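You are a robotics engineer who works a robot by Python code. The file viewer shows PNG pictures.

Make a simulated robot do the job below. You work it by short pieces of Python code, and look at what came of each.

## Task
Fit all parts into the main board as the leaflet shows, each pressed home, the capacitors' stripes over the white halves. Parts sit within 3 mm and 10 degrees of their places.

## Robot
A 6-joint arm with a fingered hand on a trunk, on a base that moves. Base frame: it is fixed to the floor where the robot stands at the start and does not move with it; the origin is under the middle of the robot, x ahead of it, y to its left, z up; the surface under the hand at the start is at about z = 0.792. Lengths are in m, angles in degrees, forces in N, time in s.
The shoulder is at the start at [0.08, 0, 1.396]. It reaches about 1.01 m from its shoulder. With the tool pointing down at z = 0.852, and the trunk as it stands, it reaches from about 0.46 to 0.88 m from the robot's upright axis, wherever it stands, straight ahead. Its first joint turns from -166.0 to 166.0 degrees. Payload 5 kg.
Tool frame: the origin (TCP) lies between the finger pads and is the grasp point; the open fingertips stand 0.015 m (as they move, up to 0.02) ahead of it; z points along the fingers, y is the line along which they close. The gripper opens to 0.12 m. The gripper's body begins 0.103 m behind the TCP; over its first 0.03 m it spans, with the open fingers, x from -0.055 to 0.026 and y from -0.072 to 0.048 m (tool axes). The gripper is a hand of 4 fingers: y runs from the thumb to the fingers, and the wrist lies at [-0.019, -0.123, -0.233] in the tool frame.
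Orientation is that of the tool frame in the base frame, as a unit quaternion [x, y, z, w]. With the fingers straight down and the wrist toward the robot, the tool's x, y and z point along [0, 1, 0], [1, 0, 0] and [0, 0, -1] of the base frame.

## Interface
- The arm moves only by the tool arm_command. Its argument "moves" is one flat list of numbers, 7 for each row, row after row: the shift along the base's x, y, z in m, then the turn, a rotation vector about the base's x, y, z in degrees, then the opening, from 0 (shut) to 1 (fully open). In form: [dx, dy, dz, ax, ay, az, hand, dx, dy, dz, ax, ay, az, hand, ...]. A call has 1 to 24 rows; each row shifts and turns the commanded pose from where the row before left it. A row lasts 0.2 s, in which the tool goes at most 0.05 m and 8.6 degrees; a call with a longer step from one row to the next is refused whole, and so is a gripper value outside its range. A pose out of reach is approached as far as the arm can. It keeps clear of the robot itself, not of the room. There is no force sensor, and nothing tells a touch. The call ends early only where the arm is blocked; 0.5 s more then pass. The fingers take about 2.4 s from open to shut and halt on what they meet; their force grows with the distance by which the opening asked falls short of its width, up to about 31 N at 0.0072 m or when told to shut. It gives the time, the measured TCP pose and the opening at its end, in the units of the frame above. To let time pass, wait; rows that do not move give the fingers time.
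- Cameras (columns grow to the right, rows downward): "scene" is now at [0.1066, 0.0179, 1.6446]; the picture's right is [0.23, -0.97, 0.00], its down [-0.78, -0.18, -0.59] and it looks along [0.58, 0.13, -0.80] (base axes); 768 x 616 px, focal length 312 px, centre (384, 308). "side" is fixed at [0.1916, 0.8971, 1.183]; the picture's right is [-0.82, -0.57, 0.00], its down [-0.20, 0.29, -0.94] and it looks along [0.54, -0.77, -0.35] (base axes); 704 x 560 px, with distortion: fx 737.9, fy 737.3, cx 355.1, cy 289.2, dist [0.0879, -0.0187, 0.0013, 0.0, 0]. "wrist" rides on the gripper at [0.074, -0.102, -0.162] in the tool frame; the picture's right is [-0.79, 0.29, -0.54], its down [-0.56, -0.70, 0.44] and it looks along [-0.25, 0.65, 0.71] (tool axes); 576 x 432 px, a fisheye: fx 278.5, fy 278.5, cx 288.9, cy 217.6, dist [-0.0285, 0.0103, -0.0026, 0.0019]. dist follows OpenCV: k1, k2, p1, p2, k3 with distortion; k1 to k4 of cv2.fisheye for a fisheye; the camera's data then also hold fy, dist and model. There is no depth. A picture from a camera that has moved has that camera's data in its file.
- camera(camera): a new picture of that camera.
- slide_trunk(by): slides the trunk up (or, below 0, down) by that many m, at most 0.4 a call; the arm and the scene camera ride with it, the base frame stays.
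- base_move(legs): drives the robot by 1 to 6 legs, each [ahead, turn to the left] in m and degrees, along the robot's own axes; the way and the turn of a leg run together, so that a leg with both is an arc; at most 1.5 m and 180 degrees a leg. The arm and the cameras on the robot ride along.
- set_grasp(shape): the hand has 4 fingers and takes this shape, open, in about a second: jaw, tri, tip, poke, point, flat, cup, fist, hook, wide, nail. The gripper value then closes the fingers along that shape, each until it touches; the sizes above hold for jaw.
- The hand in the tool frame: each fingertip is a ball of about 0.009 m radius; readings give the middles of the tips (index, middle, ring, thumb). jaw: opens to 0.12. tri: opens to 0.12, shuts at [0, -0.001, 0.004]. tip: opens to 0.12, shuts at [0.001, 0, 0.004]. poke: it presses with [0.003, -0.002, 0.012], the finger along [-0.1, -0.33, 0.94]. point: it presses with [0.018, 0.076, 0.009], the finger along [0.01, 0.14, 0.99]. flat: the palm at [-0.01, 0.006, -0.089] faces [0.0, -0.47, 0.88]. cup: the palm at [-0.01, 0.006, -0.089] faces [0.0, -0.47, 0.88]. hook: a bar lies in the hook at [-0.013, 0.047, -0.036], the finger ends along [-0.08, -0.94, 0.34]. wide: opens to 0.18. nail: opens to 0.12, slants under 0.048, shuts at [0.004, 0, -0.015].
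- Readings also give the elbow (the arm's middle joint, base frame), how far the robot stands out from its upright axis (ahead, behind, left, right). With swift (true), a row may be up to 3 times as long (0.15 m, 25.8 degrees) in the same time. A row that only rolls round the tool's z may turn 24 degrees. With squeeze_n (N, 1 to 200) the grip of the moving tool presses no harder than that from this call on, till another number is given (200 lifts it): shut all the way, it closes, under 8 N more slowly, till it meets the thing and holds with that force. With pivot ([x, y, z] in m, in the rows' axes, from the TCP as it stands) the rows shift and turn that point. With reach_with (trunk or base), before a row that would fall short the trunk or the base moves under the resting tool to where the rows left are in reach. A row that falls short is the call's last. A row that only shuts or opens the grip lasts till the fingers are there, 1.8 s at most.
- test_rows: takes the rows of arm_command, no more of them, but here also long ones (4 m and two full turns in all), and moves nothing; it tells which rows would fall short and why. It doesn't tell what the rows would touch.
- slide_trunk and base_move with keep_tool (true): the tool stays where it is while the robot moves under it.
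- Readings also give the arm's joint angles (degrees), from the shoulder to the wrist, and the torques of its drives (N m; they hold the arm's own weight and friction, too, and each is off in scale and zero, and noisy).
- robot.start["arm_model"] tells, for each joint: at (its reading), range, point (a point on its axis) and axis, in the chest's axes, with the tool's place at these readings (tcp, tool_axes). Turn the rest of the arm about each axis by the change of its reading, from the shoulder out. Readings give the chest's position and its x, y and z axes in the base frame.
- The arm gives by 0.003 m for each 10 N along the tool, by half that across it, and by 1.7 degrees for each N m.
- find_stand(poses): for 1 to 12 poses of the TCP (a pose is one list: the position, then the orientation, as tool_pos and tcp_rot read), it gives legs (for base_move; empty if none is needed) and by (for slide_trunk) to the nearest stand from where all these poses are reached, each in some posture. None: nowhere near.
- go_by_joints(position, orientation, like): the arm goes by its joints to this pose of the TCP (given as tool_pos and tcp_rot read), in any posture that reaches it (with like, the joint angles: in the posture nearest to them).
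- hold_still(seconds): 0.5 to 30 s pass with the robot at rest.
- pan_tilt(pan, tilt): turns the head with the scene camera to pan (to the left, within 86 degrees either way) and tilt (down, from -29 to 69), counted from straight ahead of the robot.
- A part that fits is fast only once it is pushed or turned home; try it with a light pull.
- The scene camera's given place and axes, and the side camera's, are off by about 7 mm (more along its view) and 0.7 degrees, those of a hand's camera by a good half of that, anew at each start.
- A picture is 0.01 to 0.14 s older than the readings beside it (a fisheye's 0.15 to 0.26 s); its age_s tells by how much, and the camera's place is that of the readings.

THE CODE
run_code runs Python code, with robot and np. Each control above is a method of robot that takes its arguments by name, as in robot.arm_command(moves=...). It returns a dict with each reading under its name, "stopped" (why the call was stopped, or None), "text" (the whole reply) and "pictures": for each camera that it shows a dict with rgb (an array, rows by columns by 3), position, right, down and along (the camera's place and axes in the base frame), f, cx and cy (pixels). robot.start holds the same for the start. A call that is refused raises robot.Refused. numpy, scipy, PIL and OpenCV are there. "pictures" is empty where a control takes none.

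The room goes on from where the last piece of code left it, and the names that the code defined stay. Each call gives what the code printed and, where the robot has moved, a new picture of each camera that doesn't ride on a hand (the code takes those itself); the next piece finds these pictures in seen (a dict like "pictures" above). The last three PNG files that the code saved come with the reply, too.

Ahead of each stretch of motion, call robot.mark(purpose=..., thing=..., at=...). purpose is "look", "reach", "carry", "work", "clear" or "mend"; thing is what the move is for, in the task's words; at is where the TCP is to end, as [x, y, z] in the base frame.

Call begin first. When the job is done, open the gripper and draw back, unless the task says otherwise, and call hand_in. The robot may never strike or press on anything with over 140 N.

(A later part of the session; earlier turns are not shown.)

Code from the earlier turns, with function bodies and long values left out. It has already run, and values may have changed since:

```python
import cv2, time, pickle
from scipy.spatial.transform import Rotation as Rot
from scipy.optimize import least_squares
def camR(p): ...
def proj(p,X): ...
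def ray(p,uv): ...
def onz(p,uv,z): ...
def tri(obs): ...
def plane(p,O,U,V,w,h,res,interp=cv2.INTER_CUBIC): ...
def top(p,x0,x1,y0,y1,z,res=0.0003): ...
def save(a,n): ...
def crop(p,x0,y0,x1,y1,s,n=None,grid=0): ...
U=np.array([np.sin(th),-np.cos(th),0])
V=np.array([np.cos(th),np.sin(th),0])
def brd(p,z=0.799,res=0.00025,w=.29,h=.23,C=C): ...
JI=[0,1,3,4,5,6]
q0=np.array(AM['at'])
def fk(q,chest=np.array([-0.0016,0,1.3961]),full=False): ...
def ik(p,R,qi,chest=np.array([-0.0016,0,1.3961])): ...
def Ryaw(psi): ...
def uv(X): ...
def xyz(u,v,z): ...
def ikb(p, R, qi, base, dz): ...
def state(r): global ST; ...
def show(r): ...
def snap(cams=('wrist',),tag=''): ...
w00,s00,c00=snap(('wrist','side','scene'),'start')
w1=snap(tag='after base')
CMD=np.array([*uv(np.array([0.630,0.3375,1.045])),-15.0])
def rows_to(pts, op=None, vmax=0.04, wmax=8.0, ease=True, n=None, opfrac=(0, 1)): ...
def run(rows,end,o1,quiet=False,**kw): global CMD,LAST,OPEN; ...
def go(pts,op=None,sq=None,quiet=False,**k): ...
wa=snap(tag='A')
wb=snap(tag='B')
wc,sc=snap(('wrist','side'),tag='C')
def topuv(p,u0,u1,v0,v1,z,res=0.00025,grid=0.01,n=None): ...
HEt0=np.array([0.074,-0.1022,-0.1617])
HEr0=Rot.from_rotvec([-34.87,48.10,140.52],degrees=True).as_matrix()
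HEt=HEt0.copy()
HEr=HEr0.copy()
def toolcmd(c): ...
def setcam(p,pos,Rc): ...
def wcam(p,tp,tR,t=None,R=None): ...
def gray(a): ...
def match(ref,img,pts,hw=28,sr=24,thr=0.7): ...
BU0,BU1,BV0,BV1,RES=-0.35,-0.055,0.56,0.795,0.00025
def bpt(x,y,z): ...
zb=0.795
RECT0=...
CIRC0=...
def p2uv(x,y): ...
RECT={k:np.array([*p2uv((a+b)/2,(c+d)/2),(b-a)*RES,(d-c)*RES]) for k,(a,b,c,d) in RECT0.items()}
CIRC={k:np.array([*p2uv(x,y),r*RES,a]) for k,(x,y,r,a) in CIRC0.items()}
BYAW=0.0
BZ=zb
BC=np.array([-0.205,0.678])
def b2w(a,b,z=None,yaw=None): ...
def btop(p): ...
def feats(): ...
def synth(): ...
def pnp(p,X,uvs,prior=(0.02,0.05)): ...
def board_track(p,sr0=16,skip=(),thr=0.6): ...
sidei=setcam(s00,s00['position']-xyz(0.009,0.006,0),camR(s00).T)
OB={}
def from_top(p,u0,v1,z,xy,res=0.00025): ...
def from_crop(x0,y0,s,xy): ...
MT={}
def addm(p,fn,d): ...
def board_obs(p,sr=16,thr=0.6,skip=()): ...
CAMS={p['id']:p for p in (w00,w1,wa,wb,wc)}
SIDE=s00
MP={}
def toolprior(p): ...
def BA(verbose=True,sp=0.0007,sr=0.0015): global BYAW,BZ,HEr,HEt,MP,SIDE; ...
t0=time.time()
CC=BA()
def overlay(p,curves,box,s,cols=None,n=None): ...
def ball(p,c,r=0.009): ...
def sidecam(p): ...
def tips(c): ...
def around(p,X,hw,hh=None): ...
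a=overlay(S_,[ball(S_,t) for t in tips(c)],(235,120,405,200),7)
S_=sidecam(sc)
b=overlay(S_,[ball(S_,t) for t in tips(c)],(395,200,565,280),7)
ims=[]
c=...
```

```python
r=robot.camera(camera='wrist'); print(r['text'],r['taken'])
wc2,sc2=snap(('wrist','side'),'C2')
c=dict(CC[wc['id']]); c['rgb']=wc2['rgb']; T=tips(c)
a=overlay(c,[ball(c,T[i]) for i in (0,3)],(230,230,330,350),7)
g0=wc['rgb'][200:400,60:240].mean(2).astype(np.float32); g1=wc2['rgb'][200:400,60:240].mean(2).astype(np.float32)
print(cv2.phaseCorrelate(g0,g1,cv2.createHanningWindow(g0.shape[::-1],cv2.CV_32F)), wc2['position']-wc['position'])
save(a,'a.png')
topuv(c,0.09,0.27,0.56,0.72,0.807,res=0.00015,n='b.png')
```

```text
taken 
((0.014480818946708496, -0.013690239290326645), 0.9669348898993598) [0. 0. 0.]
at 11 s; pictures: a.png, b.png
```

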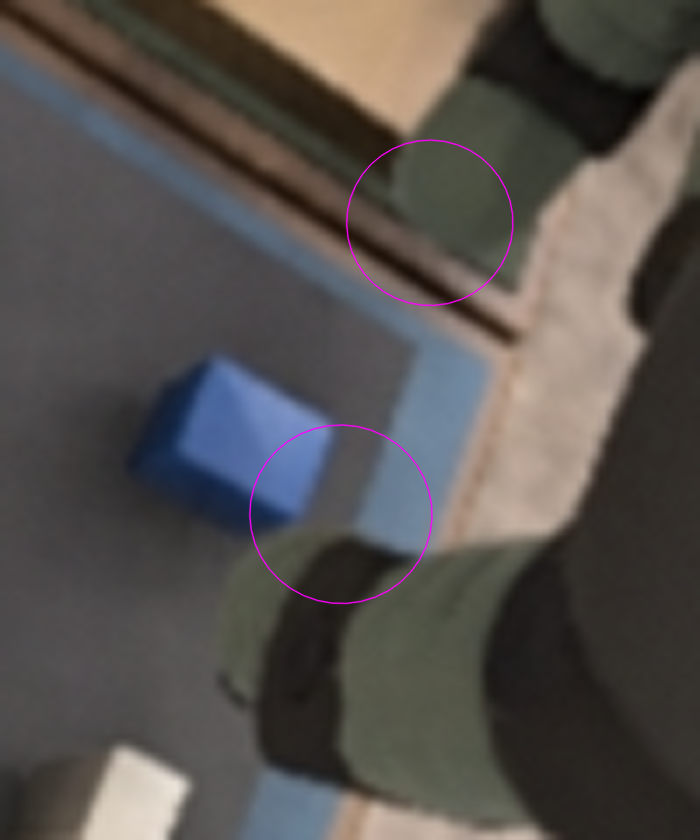

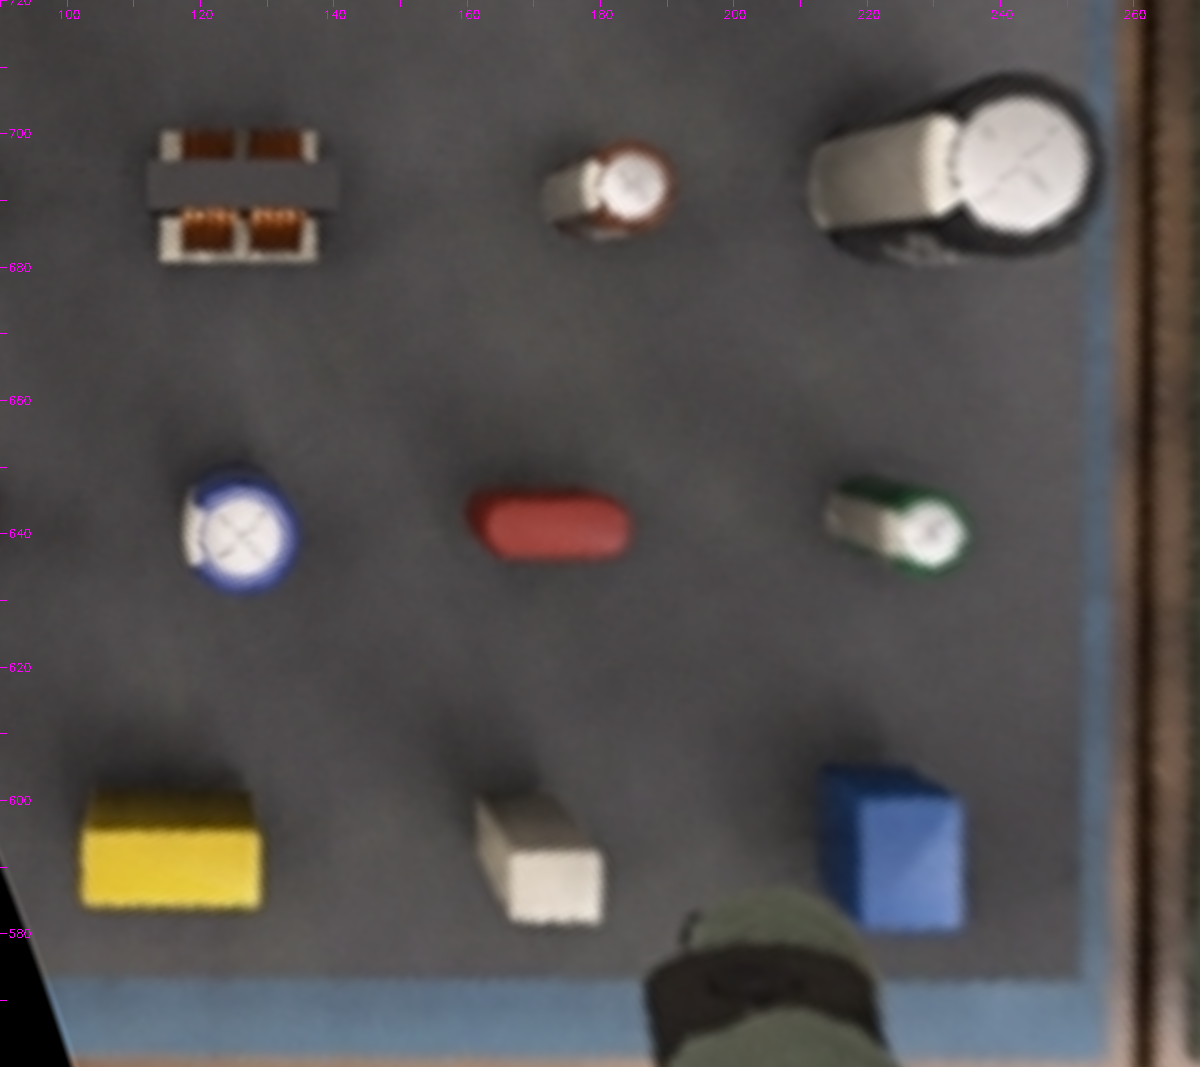

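```python
r=robot.hold_still(seconds=0.5); print(r['text']); state(r); ST['cmd']=CMD.copy()
wc3=snap(tag='C3'); c=dict(CC[wc['id']]); c['rgb']=wc3['rgb']; c['st']=wc3['st']; T=tips(c)
overlay(c,[ball(c,T[i]) for i in (0,3)],(230,230,330,350),7,n='a.png')
```

```text
time_s: 11.2
tool_pos: [0.6352, -0.0538, 0.8633]
tcp_rot: [0.991, 0.13, -0.002, 0.001]
width: 0.0337
shape: tip
fingertips: [[0.0011, 0.0253, 0.0048], [-0.0115, -0.0038, -0.0559], [-0.0337, -0.0079, -0.065], [0.0005, -0.0269, 0.004]]
joint angles: [11.6, 0.1, 0.0, 103.1, -36.3, -93.8, 72.8]
joint torques: [1.94, 13.39, -1.81, 10.15, -1.88, 0.07, 0.04]
elbow: [0.2433, 0.043, 1.0618]
trunk travel left (down, up): [-0.745, 0.095]
robot x, y, heading: [0.1297, 0.0175, 15.0]
stands out: [0.562, 0.296, 0.338, 0.338]
chest position: [0.1283, 0.0175, 1.4638]
chest axes: [[0.9653, 0.2612, -0.0001], [-0.2612, 0.9653, 0.0], [0.0001, 0.0, 1.0]]
head pan, tilt: [13.1, 53.6]
at 11 s; pictures: scene, side, a.png
```

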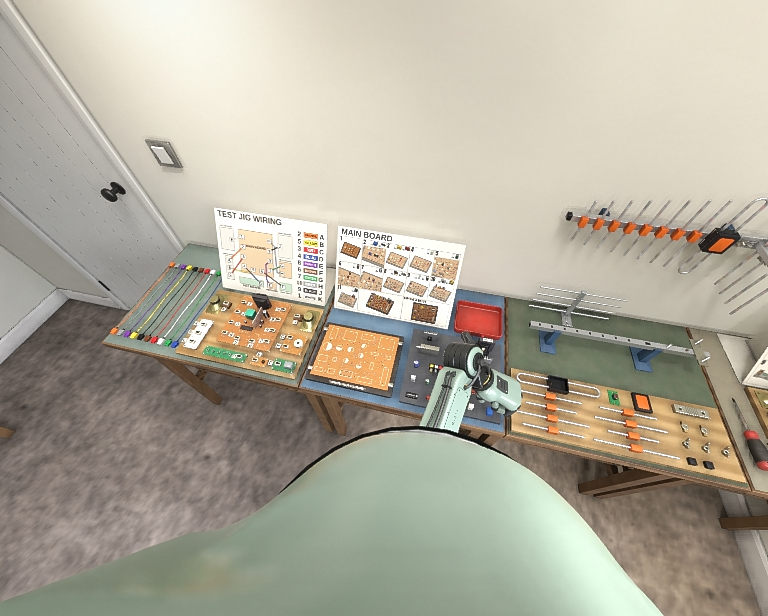

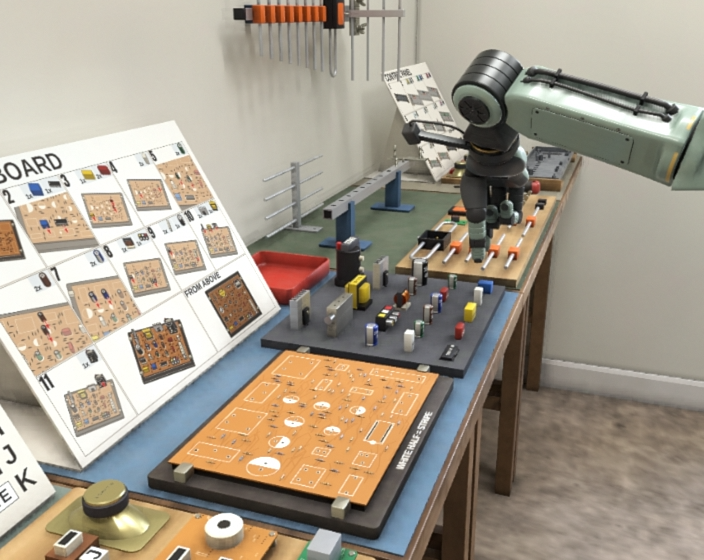

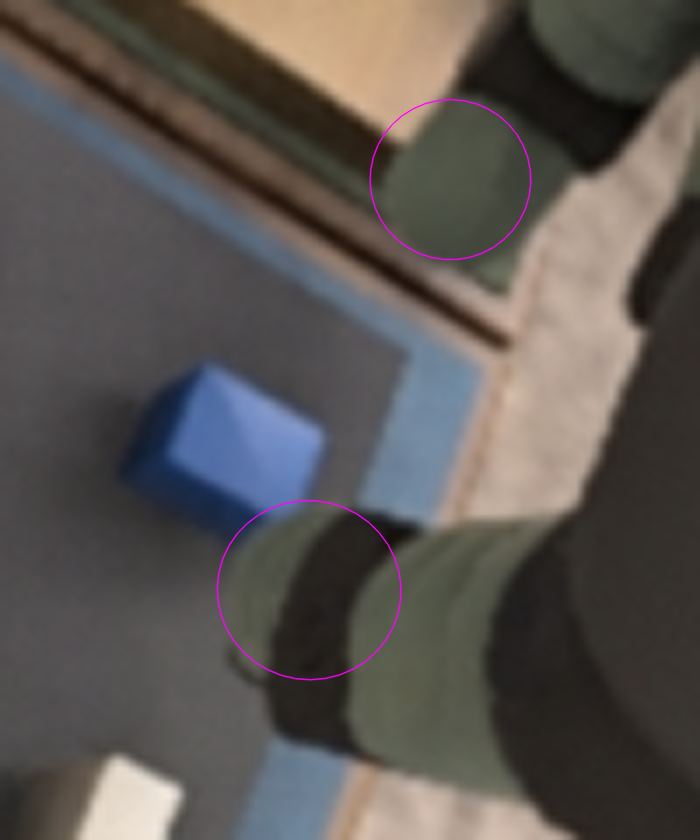

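```python
def track(pa,pb,q,hw=7):
    ga=cv2.resize(pa['rgb'].mean(2).astype(np.float32),None,fx=4,fy=4,interpolation=cv2.INTER_CUBIC); gb=cv2.resize(pb['rgb'].mean(2).astype(np.float32),None,fx=4,fy=4,interpolation=cv2.INTER_CUBIC)
    x,y=np.round((q+.5)*4-.5).astype(int); m=match(ga,gb,[(x,y)],hw*4,12,0.8)
    return q+(np.array(m[0][:2])-[x,y])/4 if m else None
for k in MT:
    if wc['id'] in MT[k]:
        t=track(wc,wc3,MT[k][wc['id']]); del MT[k][wc['id']]
        if t is not None: MT[k][wc3['id']]=t
del CAMS[wc['id']]; CAMS[wc3['id']]=wc3
CC=BA(sp=0.0009)
for k,v in MP.items(): print(k,(uv(v)*1000).round(1).tolist(),end='; ')
BASE=(0.1283+0.0016,0.0176,15.1); DZ=0.068
def reach(u,v,z,psis,dz=None):
    q,_=ikb(xyz(u,v,z),Ryaw(0),q0,BASE,DZ if dz is None else dz); out=[]
    for psi in psis:
        for a in np.linspace(0,psi,int(abs(psi)//20)+2): qq,e=ikb(xyz(u,v,z),Ryaw(a),q if a==0 else qq,BASE,DZ if dz is None else dz)
        out.append((psi,round(e,4),qq.round(0)[JI].tolist()))
    return out
print()
for z in (0.815,0.86): print(z,reach(-.268,.609,z,[-90,0,90,180]))
print(reach(-.268,.609,.86,[180],0.13))
print(ST['joint angles'],reach(.215,.6,.865,[-90]))
```

```text
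HE dt mm [1.1  5.16 0.49] [1.64 1.67 2.78] dr [-0.03  0.26 -0.28] side [-0.6 -1.5  2.7] [ 0.23 -0.13  0.11] yaw,z 0.077 0.8026 0.0032
0 start dev mm [0.46 0.26 0.08] deg [-0.   -0.02  0.  ] rms [np.float64(0.08)]
3 after base dev mm [-0.27 -0.06 -0.12] deg [ 0.01 -0.02  0.  ] rms [np.float64(0.1)]
4 A dev mm [-0.29 -0.31 -0.4 ] deg [-0.    0.03 -0.04] rms [np.float64(0.11), np.float64(0.1)]
5 B dev mm [-0.28  0.96  0.12] deg [0.02 0.02 0.1 ] rms [np.float64(0.19)]
10 C3 dev mm [ 0.39 -0.79  0.28] deg [ 0.01  0.   -0.04] rms [np.float64(0.1)]
side rms [np.float64(0.11), np.float64(0.27)]
th0 [6.6, 747.4, 832.5]; th1 [20.6, 747.2, 832.9]; th2 [36.7, 747.3, 832.9]; avy [40.6, 694.6, 812.3]; avw [54.7, 694.4, 812.7]; avr [68.7, 694.5, 812.6]; blueA [-8.2, 692.0, 818.5]; greenA [34.8, 642.4, 813.5]; brownA [79.8, 642.4, 818.5]; blueB [124.7, 642.8, 818.8]; brownB [181.0, 693.2, 817.9]; big [228.5, 694.9, 830.8]; whiteA [-10.5, 642.3, 818.8]; icdot [10.6, 592.2, 796.9]; trdot [120.3, 766.1, 824.7]; trBL [87.0, 757.5, 835.9]; trBR [130.6, 759.3, 832.1]; trFR [130.4, 747.8, 832.3]; trFL [89.6, 747.3, 833.0]; hsAl [-0.7, 797.3, 833.6]; hsAr [40.6, 796.4, 835.4]; hsBl [179.7, 743.4, 833.7]; hsBr [222.1, 743.5, 834.5]; matFL [-39.9, 832.3, 791.6]; matNL [-40.0, 567.2, 791.5]; fbl [200.4, 799.3, 859.5]; greenB [226.0, 642.5, 812.5]; matNR [260.4, 568.4, 792.2]; 
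0.815 [(-90, np.float64(0.0), [-47.0, 28.0, 57.0, -26.0, -111.0, 133.0]), (0, np.float64(0.0), [-44.0, 0.0, 95.0, -27.0, -69.0, 48.0]), (90, np.float64(0.0), [-21.0, 10.0, 83.0, 35.0, -80.0, -71.0]), (180, np.float64(0.0), [-30.0, 39.0, 37.0, 19.0, -108.0, -149.0])]
0.86 [(-90, np.float64(0.076), [-47.0, 26.0, 65.0, -28.0, -115.0, 130.0]), (0, np.float64(0.0), [-44.0, 1.0, 102.0, -26.0, -75.0, 44.0]), (90, np.float64(0.0), [-21.0, 10.0, 91.0, 34.0, -86.0, -67.0]), (180, np.float64(0.0467), [-30.0, 38.0, 45.0, 20.0, -115.0, -146.0])]
[(180, np.float64(0.0), [-30.0, 41.0, 28.0, 18.0, -102.0, -151.0])]
[11.6, 0.1, 0.0, 103.1, -36.3, -93.8, 72.8] [(-90, np.float64(0.0), [12.0, -0.0, 103.0, -36.0, -94.0, 73.0])]
at 11 s; pictures: none, as the robot has not moved
```

```python
from scipy.ndimage import map_coordinates
TB=np.stack([U,V,[0,0,1.]],1)   # table -> base
def Rpart(yaw,tx=0,ty=0): return Rot.from_rotvec(np.radians(tx)*U+np.radians(ty)*V).as_matrix()@TB@Rot.from_euler('z',yaw,degrees=True).as_matrix()
def box_edges(cam,pos,R,L,Wd,H,z0=0,off=(0,0),n=7,only=None):
    cl=R.T@(cam['position']-pos)-np.array([off[0],off[1],0]); lo=np.array([-L/2,-Wd/2,z0]); hi=np.array([L/2,Wd/2,H]); out=[]
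    vis=lambda ax,s:(cl[ax]>hi[ax]) if s else (cl[ax]<lo[ax])
    for ax in range(3):
        a,b=[i for i in range(3) if i!=ax]
        for sa in (0,1):
            for sb in (0,1):
                if vis(a,sa) or vis(b,sb):
                    P_=np.zeros((n,3)); P_[:,a]=(lo,hi)[sa][a]; P_[:,b]=(lo,hi)[sb][b]; P_[:,ax]=lo[ax]+(hi[ax]-lo[ax])*np.linspace(.15,.85,n)
                    out.append(P_+[off[0],off[1],0])
    return out
def cyl_edges(cam,pos,R,D,H,z0=0,n=7,inner=None):
    cl=R.T@(cam['position']-pos); az=np.arctan2(cl[1],cl[0]); r=D/2; out=[]
    t=np.linspace(0,2*np.pi,25); out.append(np.stack([r*np.cos(t),r*np.sin(t),0*t+H],1))
    if np.hypot(*cl[:2])>r*1.5:
        da=np.arccos(r/np.hypot(*cl[:2])); t=az+np.linspace(-da,da,11); out.append(np.stack([r*np.cos(t),r*np.sin(t),0*t+z0],1))
        for s in(-1,1):
            z=np.linspace(z0+.1*(H-z0),H-.1*(H-z0),n); out.append(np.stack([0*z+r*np.cos(az+s*da),0*z+r*np.sin(az+s*da),z],1))
    return out
def wire(cam,pos,R,m):
    if m[0]=='box':
        L,Wd,H=m[1:4]; lo=np.array([-L/2,-Wd/2,0]); hi=np.array([L/2,Wd/2,H])
        E=box_edges(cam,pos,R,L,Wd,H,n=2); E=[np.array([e[0]-(e[1]-e[0])*.15/.7,e[1]+(e[1]-e[0])*.15/.7]) for e in E]
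    else: E=cyl_edges(cam,pos,R,m[1],m[2])
    return [pos+e@R.T for e in E]
ZM=0.7918
PARTS={ # name: model, u, v, yaw on the mat
'relay':[('box',.019,.0145,.0155),.2255,.5935,90],
'yellow':[('box',.025,.011,.020),.116,.593,0],
'whiteB':[('box',.012,.0095,.026),.171,.593,0],
'whiteA':[('box',.012,.0095,.026),-.0105,.642,0],
'redA':[('box',.021,.008,.017),.046,.593,0],
'redB':[('box',.021,.008,.017),.171,.642,0],
'ic':[('box',.036,.014,.005),-.003,.592,180],
'greenA':[('cyl',.0125,.021),.0348,.6424,180],'greenB':[('cyl',.0125,.021),.226,.6425,180],
'brownA':[('cyl',.013,.026),.0798,.6424,180],'brownB':[('cyl',.013,.026),.181,.6932,180],
'blueA':[('cyl',.016,.026),-.0082,.692,180],'blueB':[('cyl',.016,.026),.1247,.6428,180],
'big':[('cyl',.025,.039),.2285,.6949,180],
'choke':[('box',.026,.019,.025),.126,.693,0],
'av':[('box',.043,.013,.020),.0547,.6944,0],
'tuner':[('box',.059,.0135,.041),.0225,.7473,0],
'hsA':[('box',.041,.012,.042),.020,.8025,0],'hsB':[('box',.041,.012,.042),.201,.7495,0],
'tr':[('box',.040,.012,.040),.110,.7535,0],
'fb':[('box',.047,.037,.068),.195,.799,0]}
def allwires(cam,names=None):
    return [w for k,(m,u,v,y) in PARTS.items() if names is None or k in names for w in wire(cam,xyz(u,v,ZM),Rpart(y),m)]
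overlay(SIDE,allwires(SIDE),(280,230,505,365),6,n='a.png')
c=CC[wc3['id']]; overlay(c,allwires(c),(40,130,300,425),4,n='b.png')
c=CC[wb['id']]; overlay(c,allwires(c),(70,130,330,425),4,n='c.png')
```

```text
at 11 s; pictures: a.png, b.png, c.png
```

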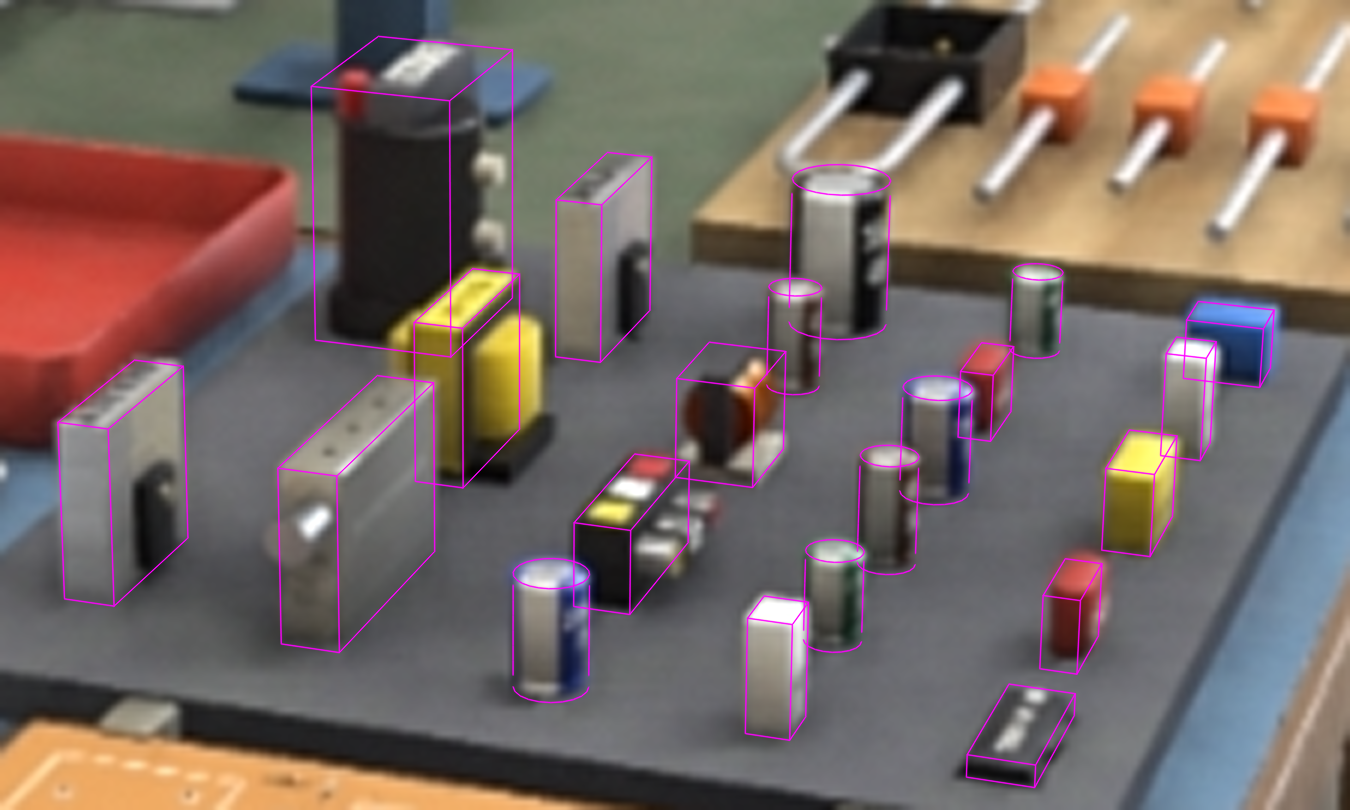

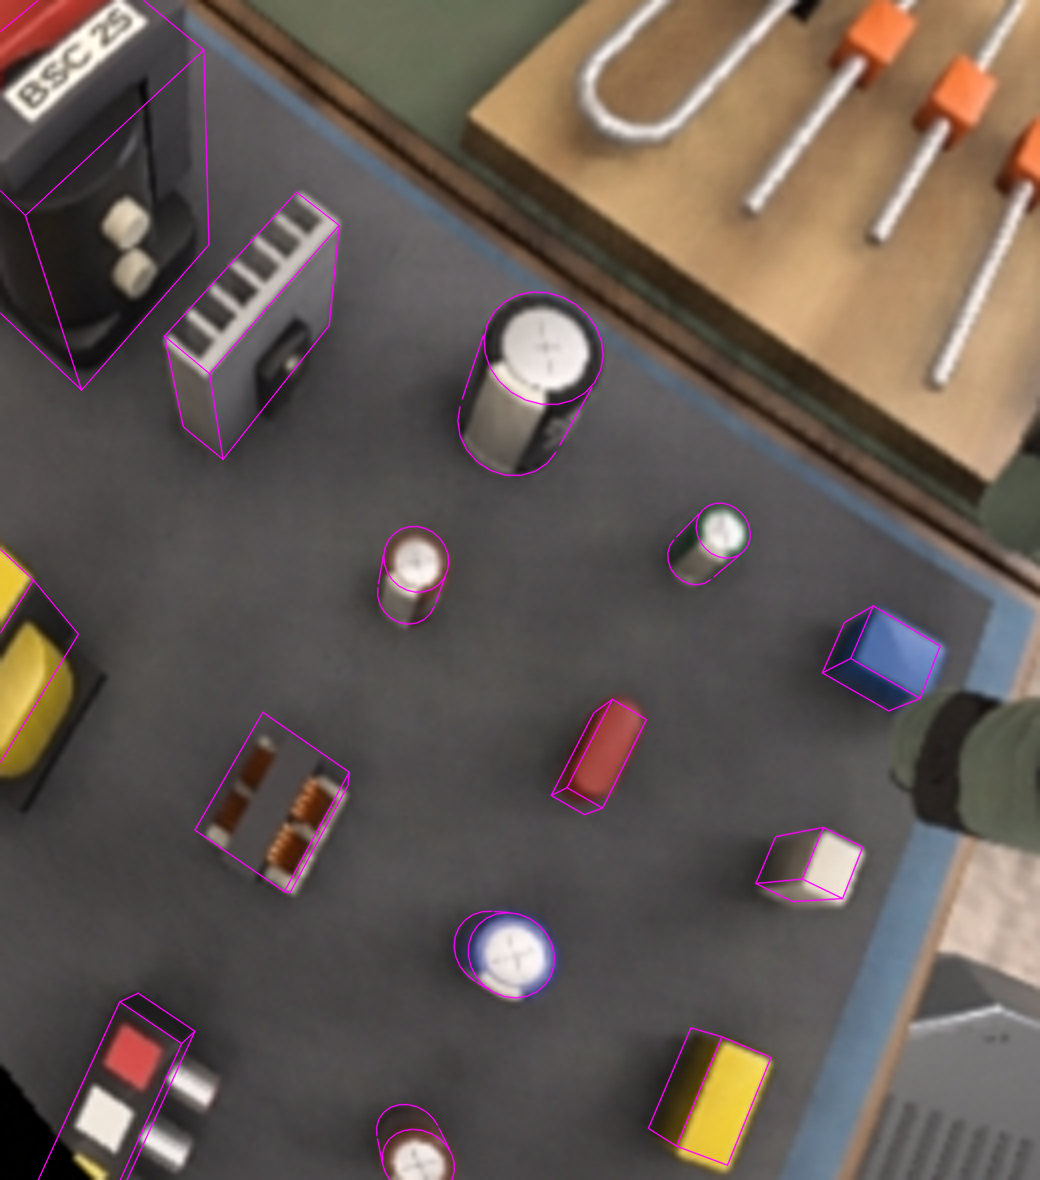

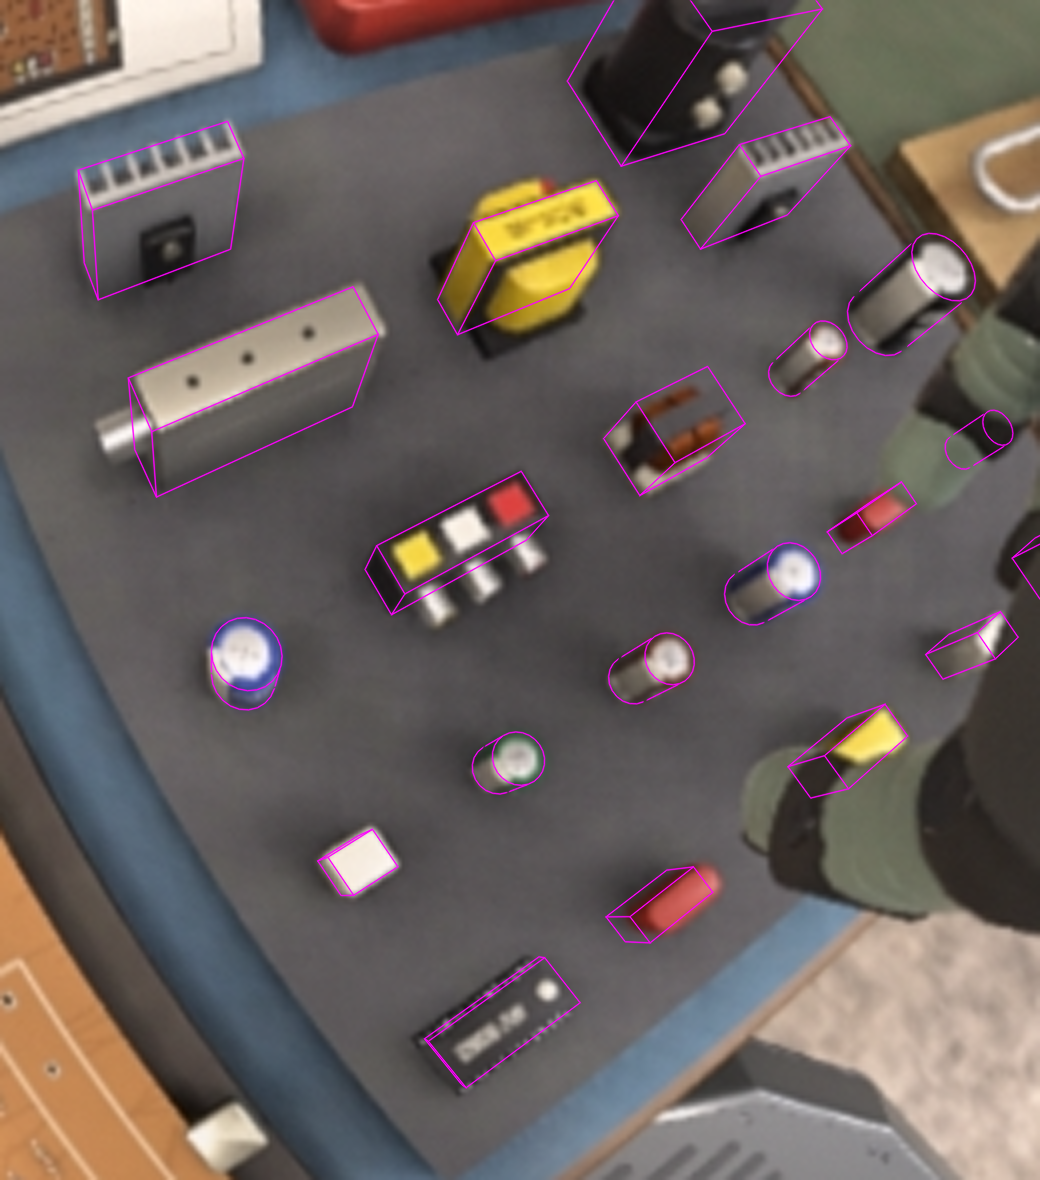

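```python
import inspect
TIPOB=[(w00['id'],s00['id'],i,from_crop(235,120,7,xy),0.3) for i,xy in [(0,(163,318)),(1,(256,302)),(2,(352,247)),(3,(983,413))]]
def BA(verbose=True,sp=0.0007,sr=0.0012,show_ids=None):
    global HEt,HEr,BYAW,BZ,SIDE,MP,DEV
    from scipy.sparse import lil_matrix
    ids=list(CAMS); mk=list(MT); rk=list(RECT); ck=list(CIRC)
    for k in mk:
        if k not in MP: MP[k]=tri([((CC.get(i) or CAMS.get(i) or SIDE),o) for i,o in MT[k].items()])[0]
    x0=np.r_[HEt-HEt0,Rot.from_matrix(HEr@HEr0.T).as_rotvec(),SIDE['position']-s00['position'],Rot.from_matrix(camR(SIDE).T@camR(s00)).as_rotvec(),BYAW,BZ,np.concatenate([DEV.get(i,np.zeros(6)) for i in ids]),np.concatenate([RECT[k] for k in rk]),np.concatenate([CIRC[k][:2] for k in ck]),np.concatenate([MP[k] for k in mk])]
    Rs=camR(s00).T; pri={i:toolprior(CAMS[i]) for i in ids}
    SP=np.array([2*sp if CAMS[i]['tag'] in('A','B') else sp for i in ids])[:,None]
    sgn=np.array([(-1,1),(1,1),(1,-1),(-1,-1)])
    fkeys=[(k,i) for k in rk for i in range(4)]+[(k,0) for k in ck]; fi={k:i for i,k in enumerate(fkeys)}
    OI={i:(np.array([fi[k] for k in ob],int),np.array(list(ob.values())).reshape(-1,2)) for i,ob in OB.items() if i in ids or i==s00['id']}
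    MI={}
    for j,k in enumerate(mk):
        for i,o in MT[k].items(): MI.setdefault(i,[]).append((j,*o))
    MI={i:np.array(v) for i,v in MI.items()}
    def unpack(x):
        t=HEt0+x[:3]; R=Rot.from_rotvec(x[3:6]).as_matrix()@HEr0
        cams={s00['id']:setcam(s00,s00['position']+x[6:9],Rot.from_rotvec(x[9:12]).as_matrix()@Rs)}
        o=14; D=x[o:o+6*len(ids)].reshape(-1,6); o+=D.size
        for i,d in zip(ids,D): cams[i]=wcam(CAMS[i],pri[i][0]+d[:3],Rot.from_rotvec(d[3:]).as_matrix()@pri[i][1],t,R)
        Rc=x[o:o+4*len(rk)].reshape(-1,4); o+=Rc.size; Cc=x[o:o+2*len(ck)].reshape(-1,2); o+=Cc.size
        return t,R,cams,D,Rc,Cc,x[o:].reshape(-1,3)
    def f(x,parts=False):
        t,R,cams,D,Rc,Cc,M=unpack(x)
        ab=np.r_[(Rc[:,None,:2]+sgn[None]*Rc[:,None,2:]/2).reshape(-1,2),Cc]
        X=b2w(ab[:,0],ab[:,1],x[13],x[12]); res=[]; info={}
        for i,(ix,o) in OI.items():
            if len(ix): e=proj(cams[i],X[ix])-o; res.append(e.ravel()/0.2); info[('b',i)]=e
        for i,a in MI.items():
            e=proj(cams[i],M[a[:,0].astype(int)])-a[:,1:]; res.append(e.ravel()/0.3); info[('m',i)]=e
        for (i,j,k,o,sg) in TIPOB: res.append((proj(cams[j],tips(cams[i])[k])-o)/sg)
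        res+= [x[:3]/0.003,x[3:6]/0.006,x[6:9]/0.007,x[9:12]/0.012,(D[:,:3]/SP).ravel(),(D[:,3:]/sr).ravel()]
        return info if parts else np.concatenate(res)
    sc=np.full(len(x0),0.001); sc[12]=0.1
    s=least_squares(f,x0,loss='soft_l1',f_scale=2,x_scale=sc,max_nfev=25)
    t,R,cams,D,Rc,Cc,M=unpack(s.x); HEt,HEr=t,R; BYAW,BZ=s.x[12:14]; SIDE=cams[s00['id']]
    DEV={i:d.copy() for i,d in zip(ids,D)}
    for k,v in zip(rk,Rc): RECT[k]=v.copy()
    for k,v in zip(ck,Cc): CIRC[k][:2]=v
    for k,v in zip(mk,M): MP[k]=v.copy()
    sd=np.sqrt(np.diag(np.linalg.pinv(s.jac.T@s.jac)))
    if verbose:
        print('HE dt mm',(s.x[:3]*1e3).round(2),(sd[:3]*1e3).round(2),'dr',np.degrees(s.x[3:6]).round(2),'side',(s.x[6:9]*1e3).round(1),np.degrees(s.x[9:12]).round(2),'yaw,z',BYAW.round(3),BZ.round(4),sd[13].round(4))
        info=f(s.x,True)
        for i,d in list(zip(ids,D))[-(show_ids or 99):]: print(i,CAMS[i]['tag'],'dev mm',(uv(d[:3])*1e3).round(2),'deg',np.degrees(uv(d[3:])).round(2),'rms',[(c,len(info[(c,i)]),float(np.sqrt((info[(c,i)]**2).mean()).round(2))) for c in 'bm' if (c,i) in info])
    return cams
DEV={}; MPold={k:v.copy() for k,v in MP.items()}
CC=BA()
def matshift():
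    return np.median([uv(MP[k]-MPold[k]) for k in MPold],axis=0)
print(matshift()*1000)
ims=[]
for w in (w1,wc3):
    c=CC[w['id']]; T=tips(c)
    ims+=[overlay(c,[ball(c,T[i],.0088)],around(c,T[i],22),7) for i in (0,3)]
save(np.hstack(ims),'b.png')
```

```text
HE dt mm [0.35 5.02 1.04] [0.8  1.03 0.45] dr [ 0.    0.26 -0.32] side [-0.9 -2.9  2. ] [ 0.24 -0.13  0.15] yaw,z 0.12 0.8024 0.0007
0 start dev mm [ 0.27  0.29 -0.04] deg [-0.02 -0.02  0.  ] rms [('b', 61, 0.08)]
3 after base dev mm [-0.45 -0.08 -0.24] deg [ 0.01 -0.01  0.  ] rms [('b', 63, 0.1)]
4 A dev mm [-0.42 -0.15 -0.44] deg [ 0.01  0.03 -0.03] rms [('b', 58, 0.11), ('m', 12, 0.11)]
5 B dev mm [-0.41  1.29  0.22] deg [0.01 0.01 0.08] rms [('m', 26, 0.19)]
10 C3 dev mm [ 0.37 -0.46  0.32] deg [ 0.01 -0.   -0.04] rms [('m', 15, 0.1)]
[-0.19601865 -0.50254647 -0.14306486]
at 11 s; pictures: b.png
```

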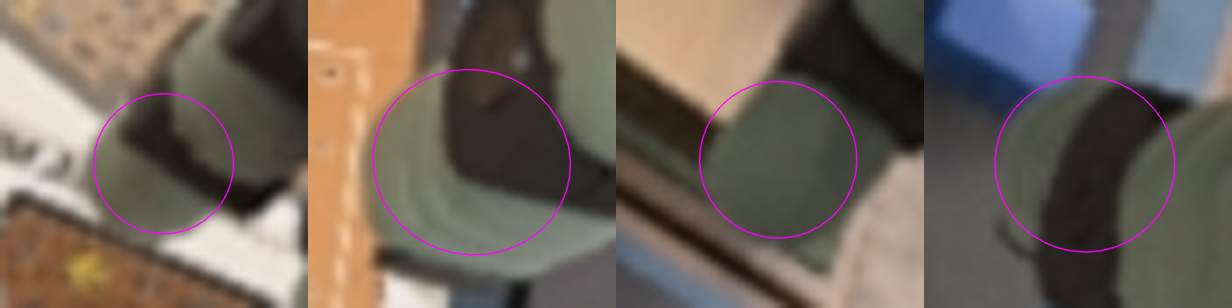

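```python
for k,(u,v) in dict(relay=(.2255,.5927),yellow=(.1152,.5927),whiteB=(.171,.5927),redA=(.0485,.5927),redB=(.172,.6422),tuner=(.0235,.7473),ic=(-.003,.5924)).items(): PARTS[k][1:3]=[u,v]
PARTS['relay'][0]=('box',.0195,.015,.016); PARTS['tuner'][0]=('box',.060,.0135,.041)
sh=matshift()
for k in PARTS: PARTS[k][1]+=sh[0]; PARTS[k][2]+=sh[1]
ZM=0.7918+sh[2]; MPold={k:v.copy() for k,v in MP.items()}
PINCH=np.array([0.001,-0.0005,0.0045])
def tcp_for(u,v,z,psi,off=PINCH):
    return np.array([*uv(xyz(u,v,z)-Ryaw(psi)@np.array(off)),psi])
def rest(s=0.5):
    r=robot.hold_still(seconds=s); state(r); ST['cmd']=CMD.copy(); return r
def look(tag,cams=('wrist','side')):
    rest(); return snap(cams,tag)
def grip(op,sq=None):
    return run([[0,0,0,0,0,0,op]],CMD,op,**({'squeeze_n':sq} if sq else {}))
def up(c,dz): c=np.array(c,float).copy(); c[2]+=dz; return c
def nom(p): return wcam(p,*toolcmd(p['st']['cmd']))
g=tcp_for(PARTS['relay'][1],PARTS['relay'][2],ZM+0.0118,-90); print(g)
robot.mark(purpose='reach',thing='blue relay',at=xyz(*g[:3]).tolist())
go([up(g,0.03),g],vmax=0.018)
w_,s_=look('relay open')
r=grip(0,12); print(r['text'])
w2_,s2_=look('relay shut'); print(ST['width'],ST['fingertips'])
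ims=[]
for w in (w_,w2_):
    c=nom(w); T=tips(c); ims.append(overlay(c,[ball(c,T[i]) for i in (0,3)]+allwires(c,['relay']),(245,235,335,335),6))
save(np.hstack(ims),'a.png')
ims=[]
for w,s in ((w_,s_),(w2_,s2_)):
    c=sidecam(s); T=tips(nom(w)); ims.append(overlay(c,[ball(c,T[i]) for i in (0,3)],(455,255,515,315),9))
save(np.hstack(ims),'b.png')
```

```text
[  0.22580398   0.59119745   0.80795694 -90.        ]
t 12.6 cmd [  0.2258   0.5912   0.808  -90.    ] err mm [ 0.5  0.4 -0.7] w 0.0341 tq [1.97, 12.76, -1.89, 10.11, -1.93, 0.05, 0.07]
t 15.0 cmd [  0.2258   0.5912   0.808  -90.    ] err mm [ 0.5  0.4 -0.6] w 0.0141 tq [2.1, 13.24, -1.74, 10.27, -1.81, -0.07, 0.03]
time_s: 15.0
tool_pos: [0.63, -0.0655, 0.8074]
tcp_rot: [0.991, 0.13, -0.002, 0.001]
width: 0.0141
shape: tip
fingertips: [[0.0023, 0.0129, 0.0037], [-0.0105, -0.0049, -0.0641], [-0.0328, -0.0075, -0.0717], [-0.0005, -0.0163, 0.0012]]
joint angles: [13.5, -1.0, 0.0, 94.7, -36.1, -85.1, 77.0]
joint torques: [2.1, 13.24, -1.74, 10.27, -1.81, -0.07, 0.03]
elbow: [0.238, 0.0397, 1.0557]
joints allow a turn about the tool's z of: [60.0, -200.0]
trunk travel left (down, up): [-0.745, 0.095]
robot x, y, heading: [0.1297, 0.0175, 15.0]
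stands out: [0.553, 0.296, 0.338, 0.338]
chest position: [0.1283, 0.0174, 1.4638]
chest axes: [[0.9653, 0.2613, -0.0001], [-0.2613, 0.9653, 0.0001], [0.0001, -0.0001, 1.0]]
head pan, tilt: [13.1, 53.6]
0.0141 [[0.0023, 0.0129, 0.0037], [-0.0114, -0.0043, -0.0694], [-0.0339, -0.0055, -0.077], [0.0001, -0.0156, 0.0028]]
at 15 s; pictures: scene, side, a.png, b.png
```

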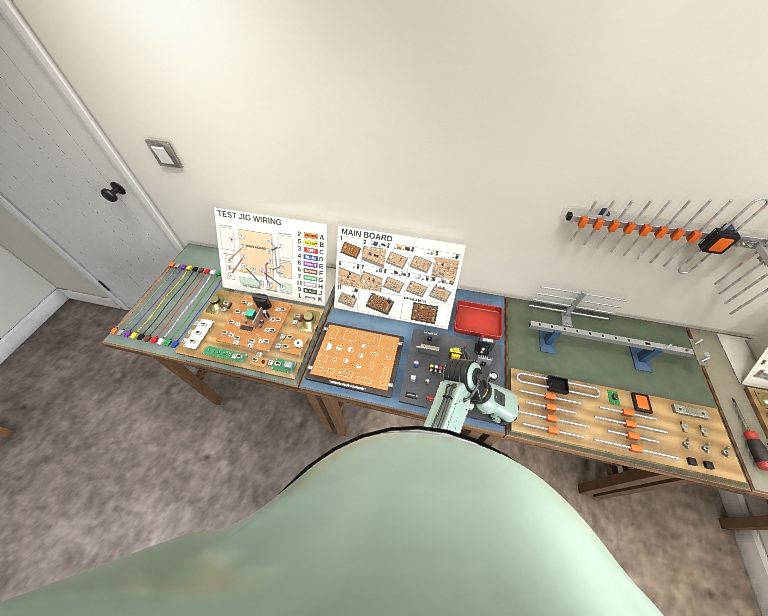

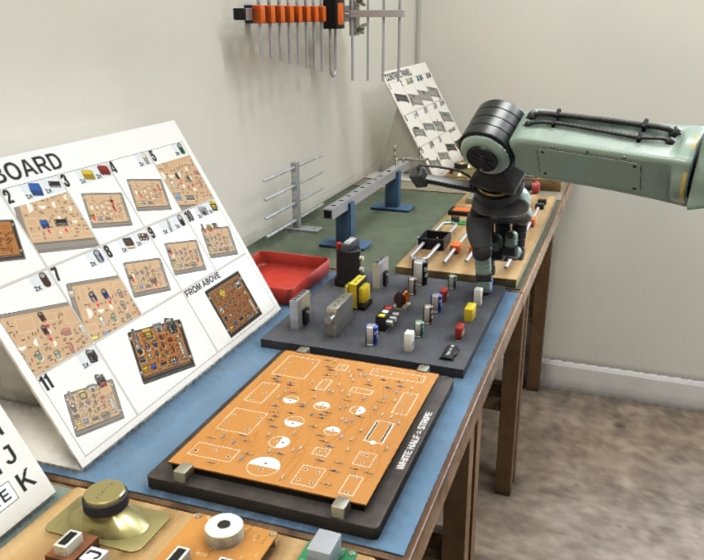

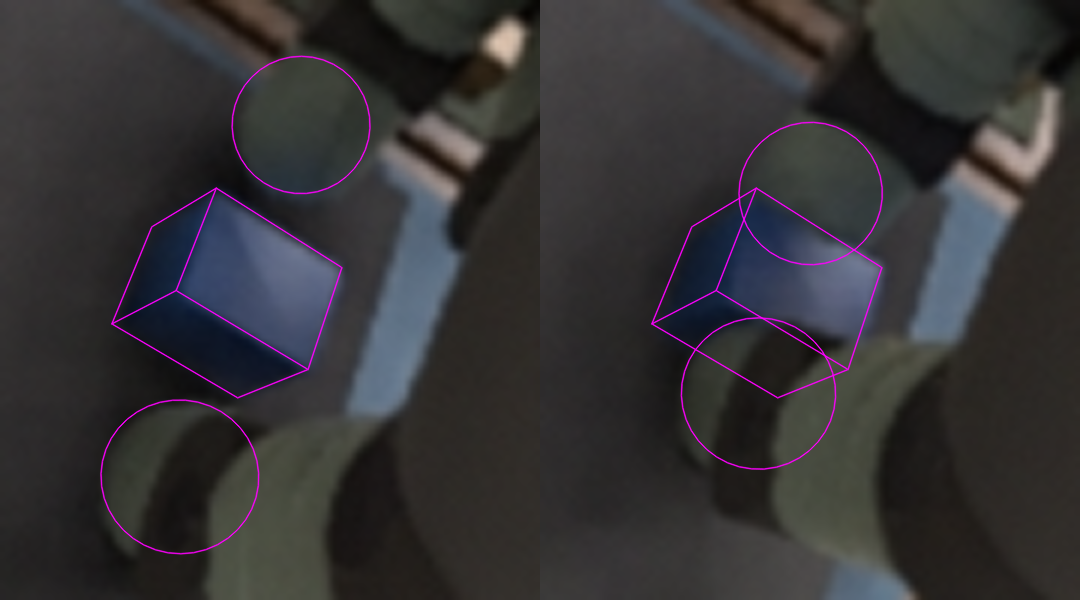

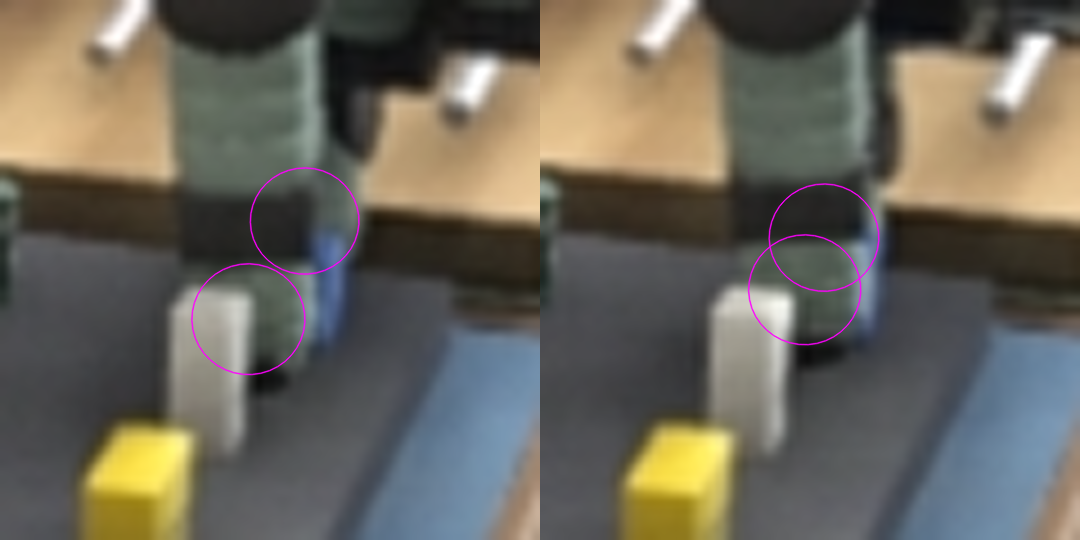

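```python
robot.mark(purpose='carry',thing='blue relay',at=xyz(-.268,.609,.82).tolist())
go([up(g,0.008),up(g,0.016)],vmax=0.008,ease=False)
go([up(g,0.05)+[-0.01,0,0,0]],vmax=0.02)
w_,s_=look('relay lifted'); print(ST['width'],ST['fingertips'])
def inhand_nominal(name,g,part=None):
    m,u,v,y=part or PARTS[name]; tp,tR=toolcmd(g)
    return tR.T@(xyz(u,v,ZM)-tp),tR.T@Rpart(y)
IH=inhand_nominal('relay',g)
def held(c,IH): return c['tp']+c['tR']@IH[0],c['tR']@IH[1]
def gam(a,g=0.6): return (255*(a/255.)**g).astype(np.uint8)
c=nom(w_); 
a=overlay(c,wire(c,*held(c,IH),PARTS['relay'][0]),(240,235,340,335),6); b=crop(c,240,235,340,335,6)
save(gam(np.hstack([a,b])),'a.png')
crop(s_,450,225,520,305,10,'b.png')
```

```text
t 16.3 cmd [  0.2258   0.5912   0.824  -90.    ] err mm [-0.3 -0.3 -1.5] w 0.0141 tq [2.06, 13.63, -1.9, 10.5, -1.93, -0.11, 0.01]
t 17.3 cmd [  0.2158   0.5912   0.858  -90.    ] err mm [-0.5 -0.4 -0.8] w 0.0141 tq [2.46, 13.71, -1.78, 10.04, -1.84, -0.06, 0.03]
0.013 [[0.0023, 0.0129, 0.0037], [-0.0109, -0.0026, -0.0704], [-0.0324, -0.0044, -0.0784], [0.0001, -0.0156, 0.0028]]
at 18 s; pictures: scene, side, a.png, b.png
```

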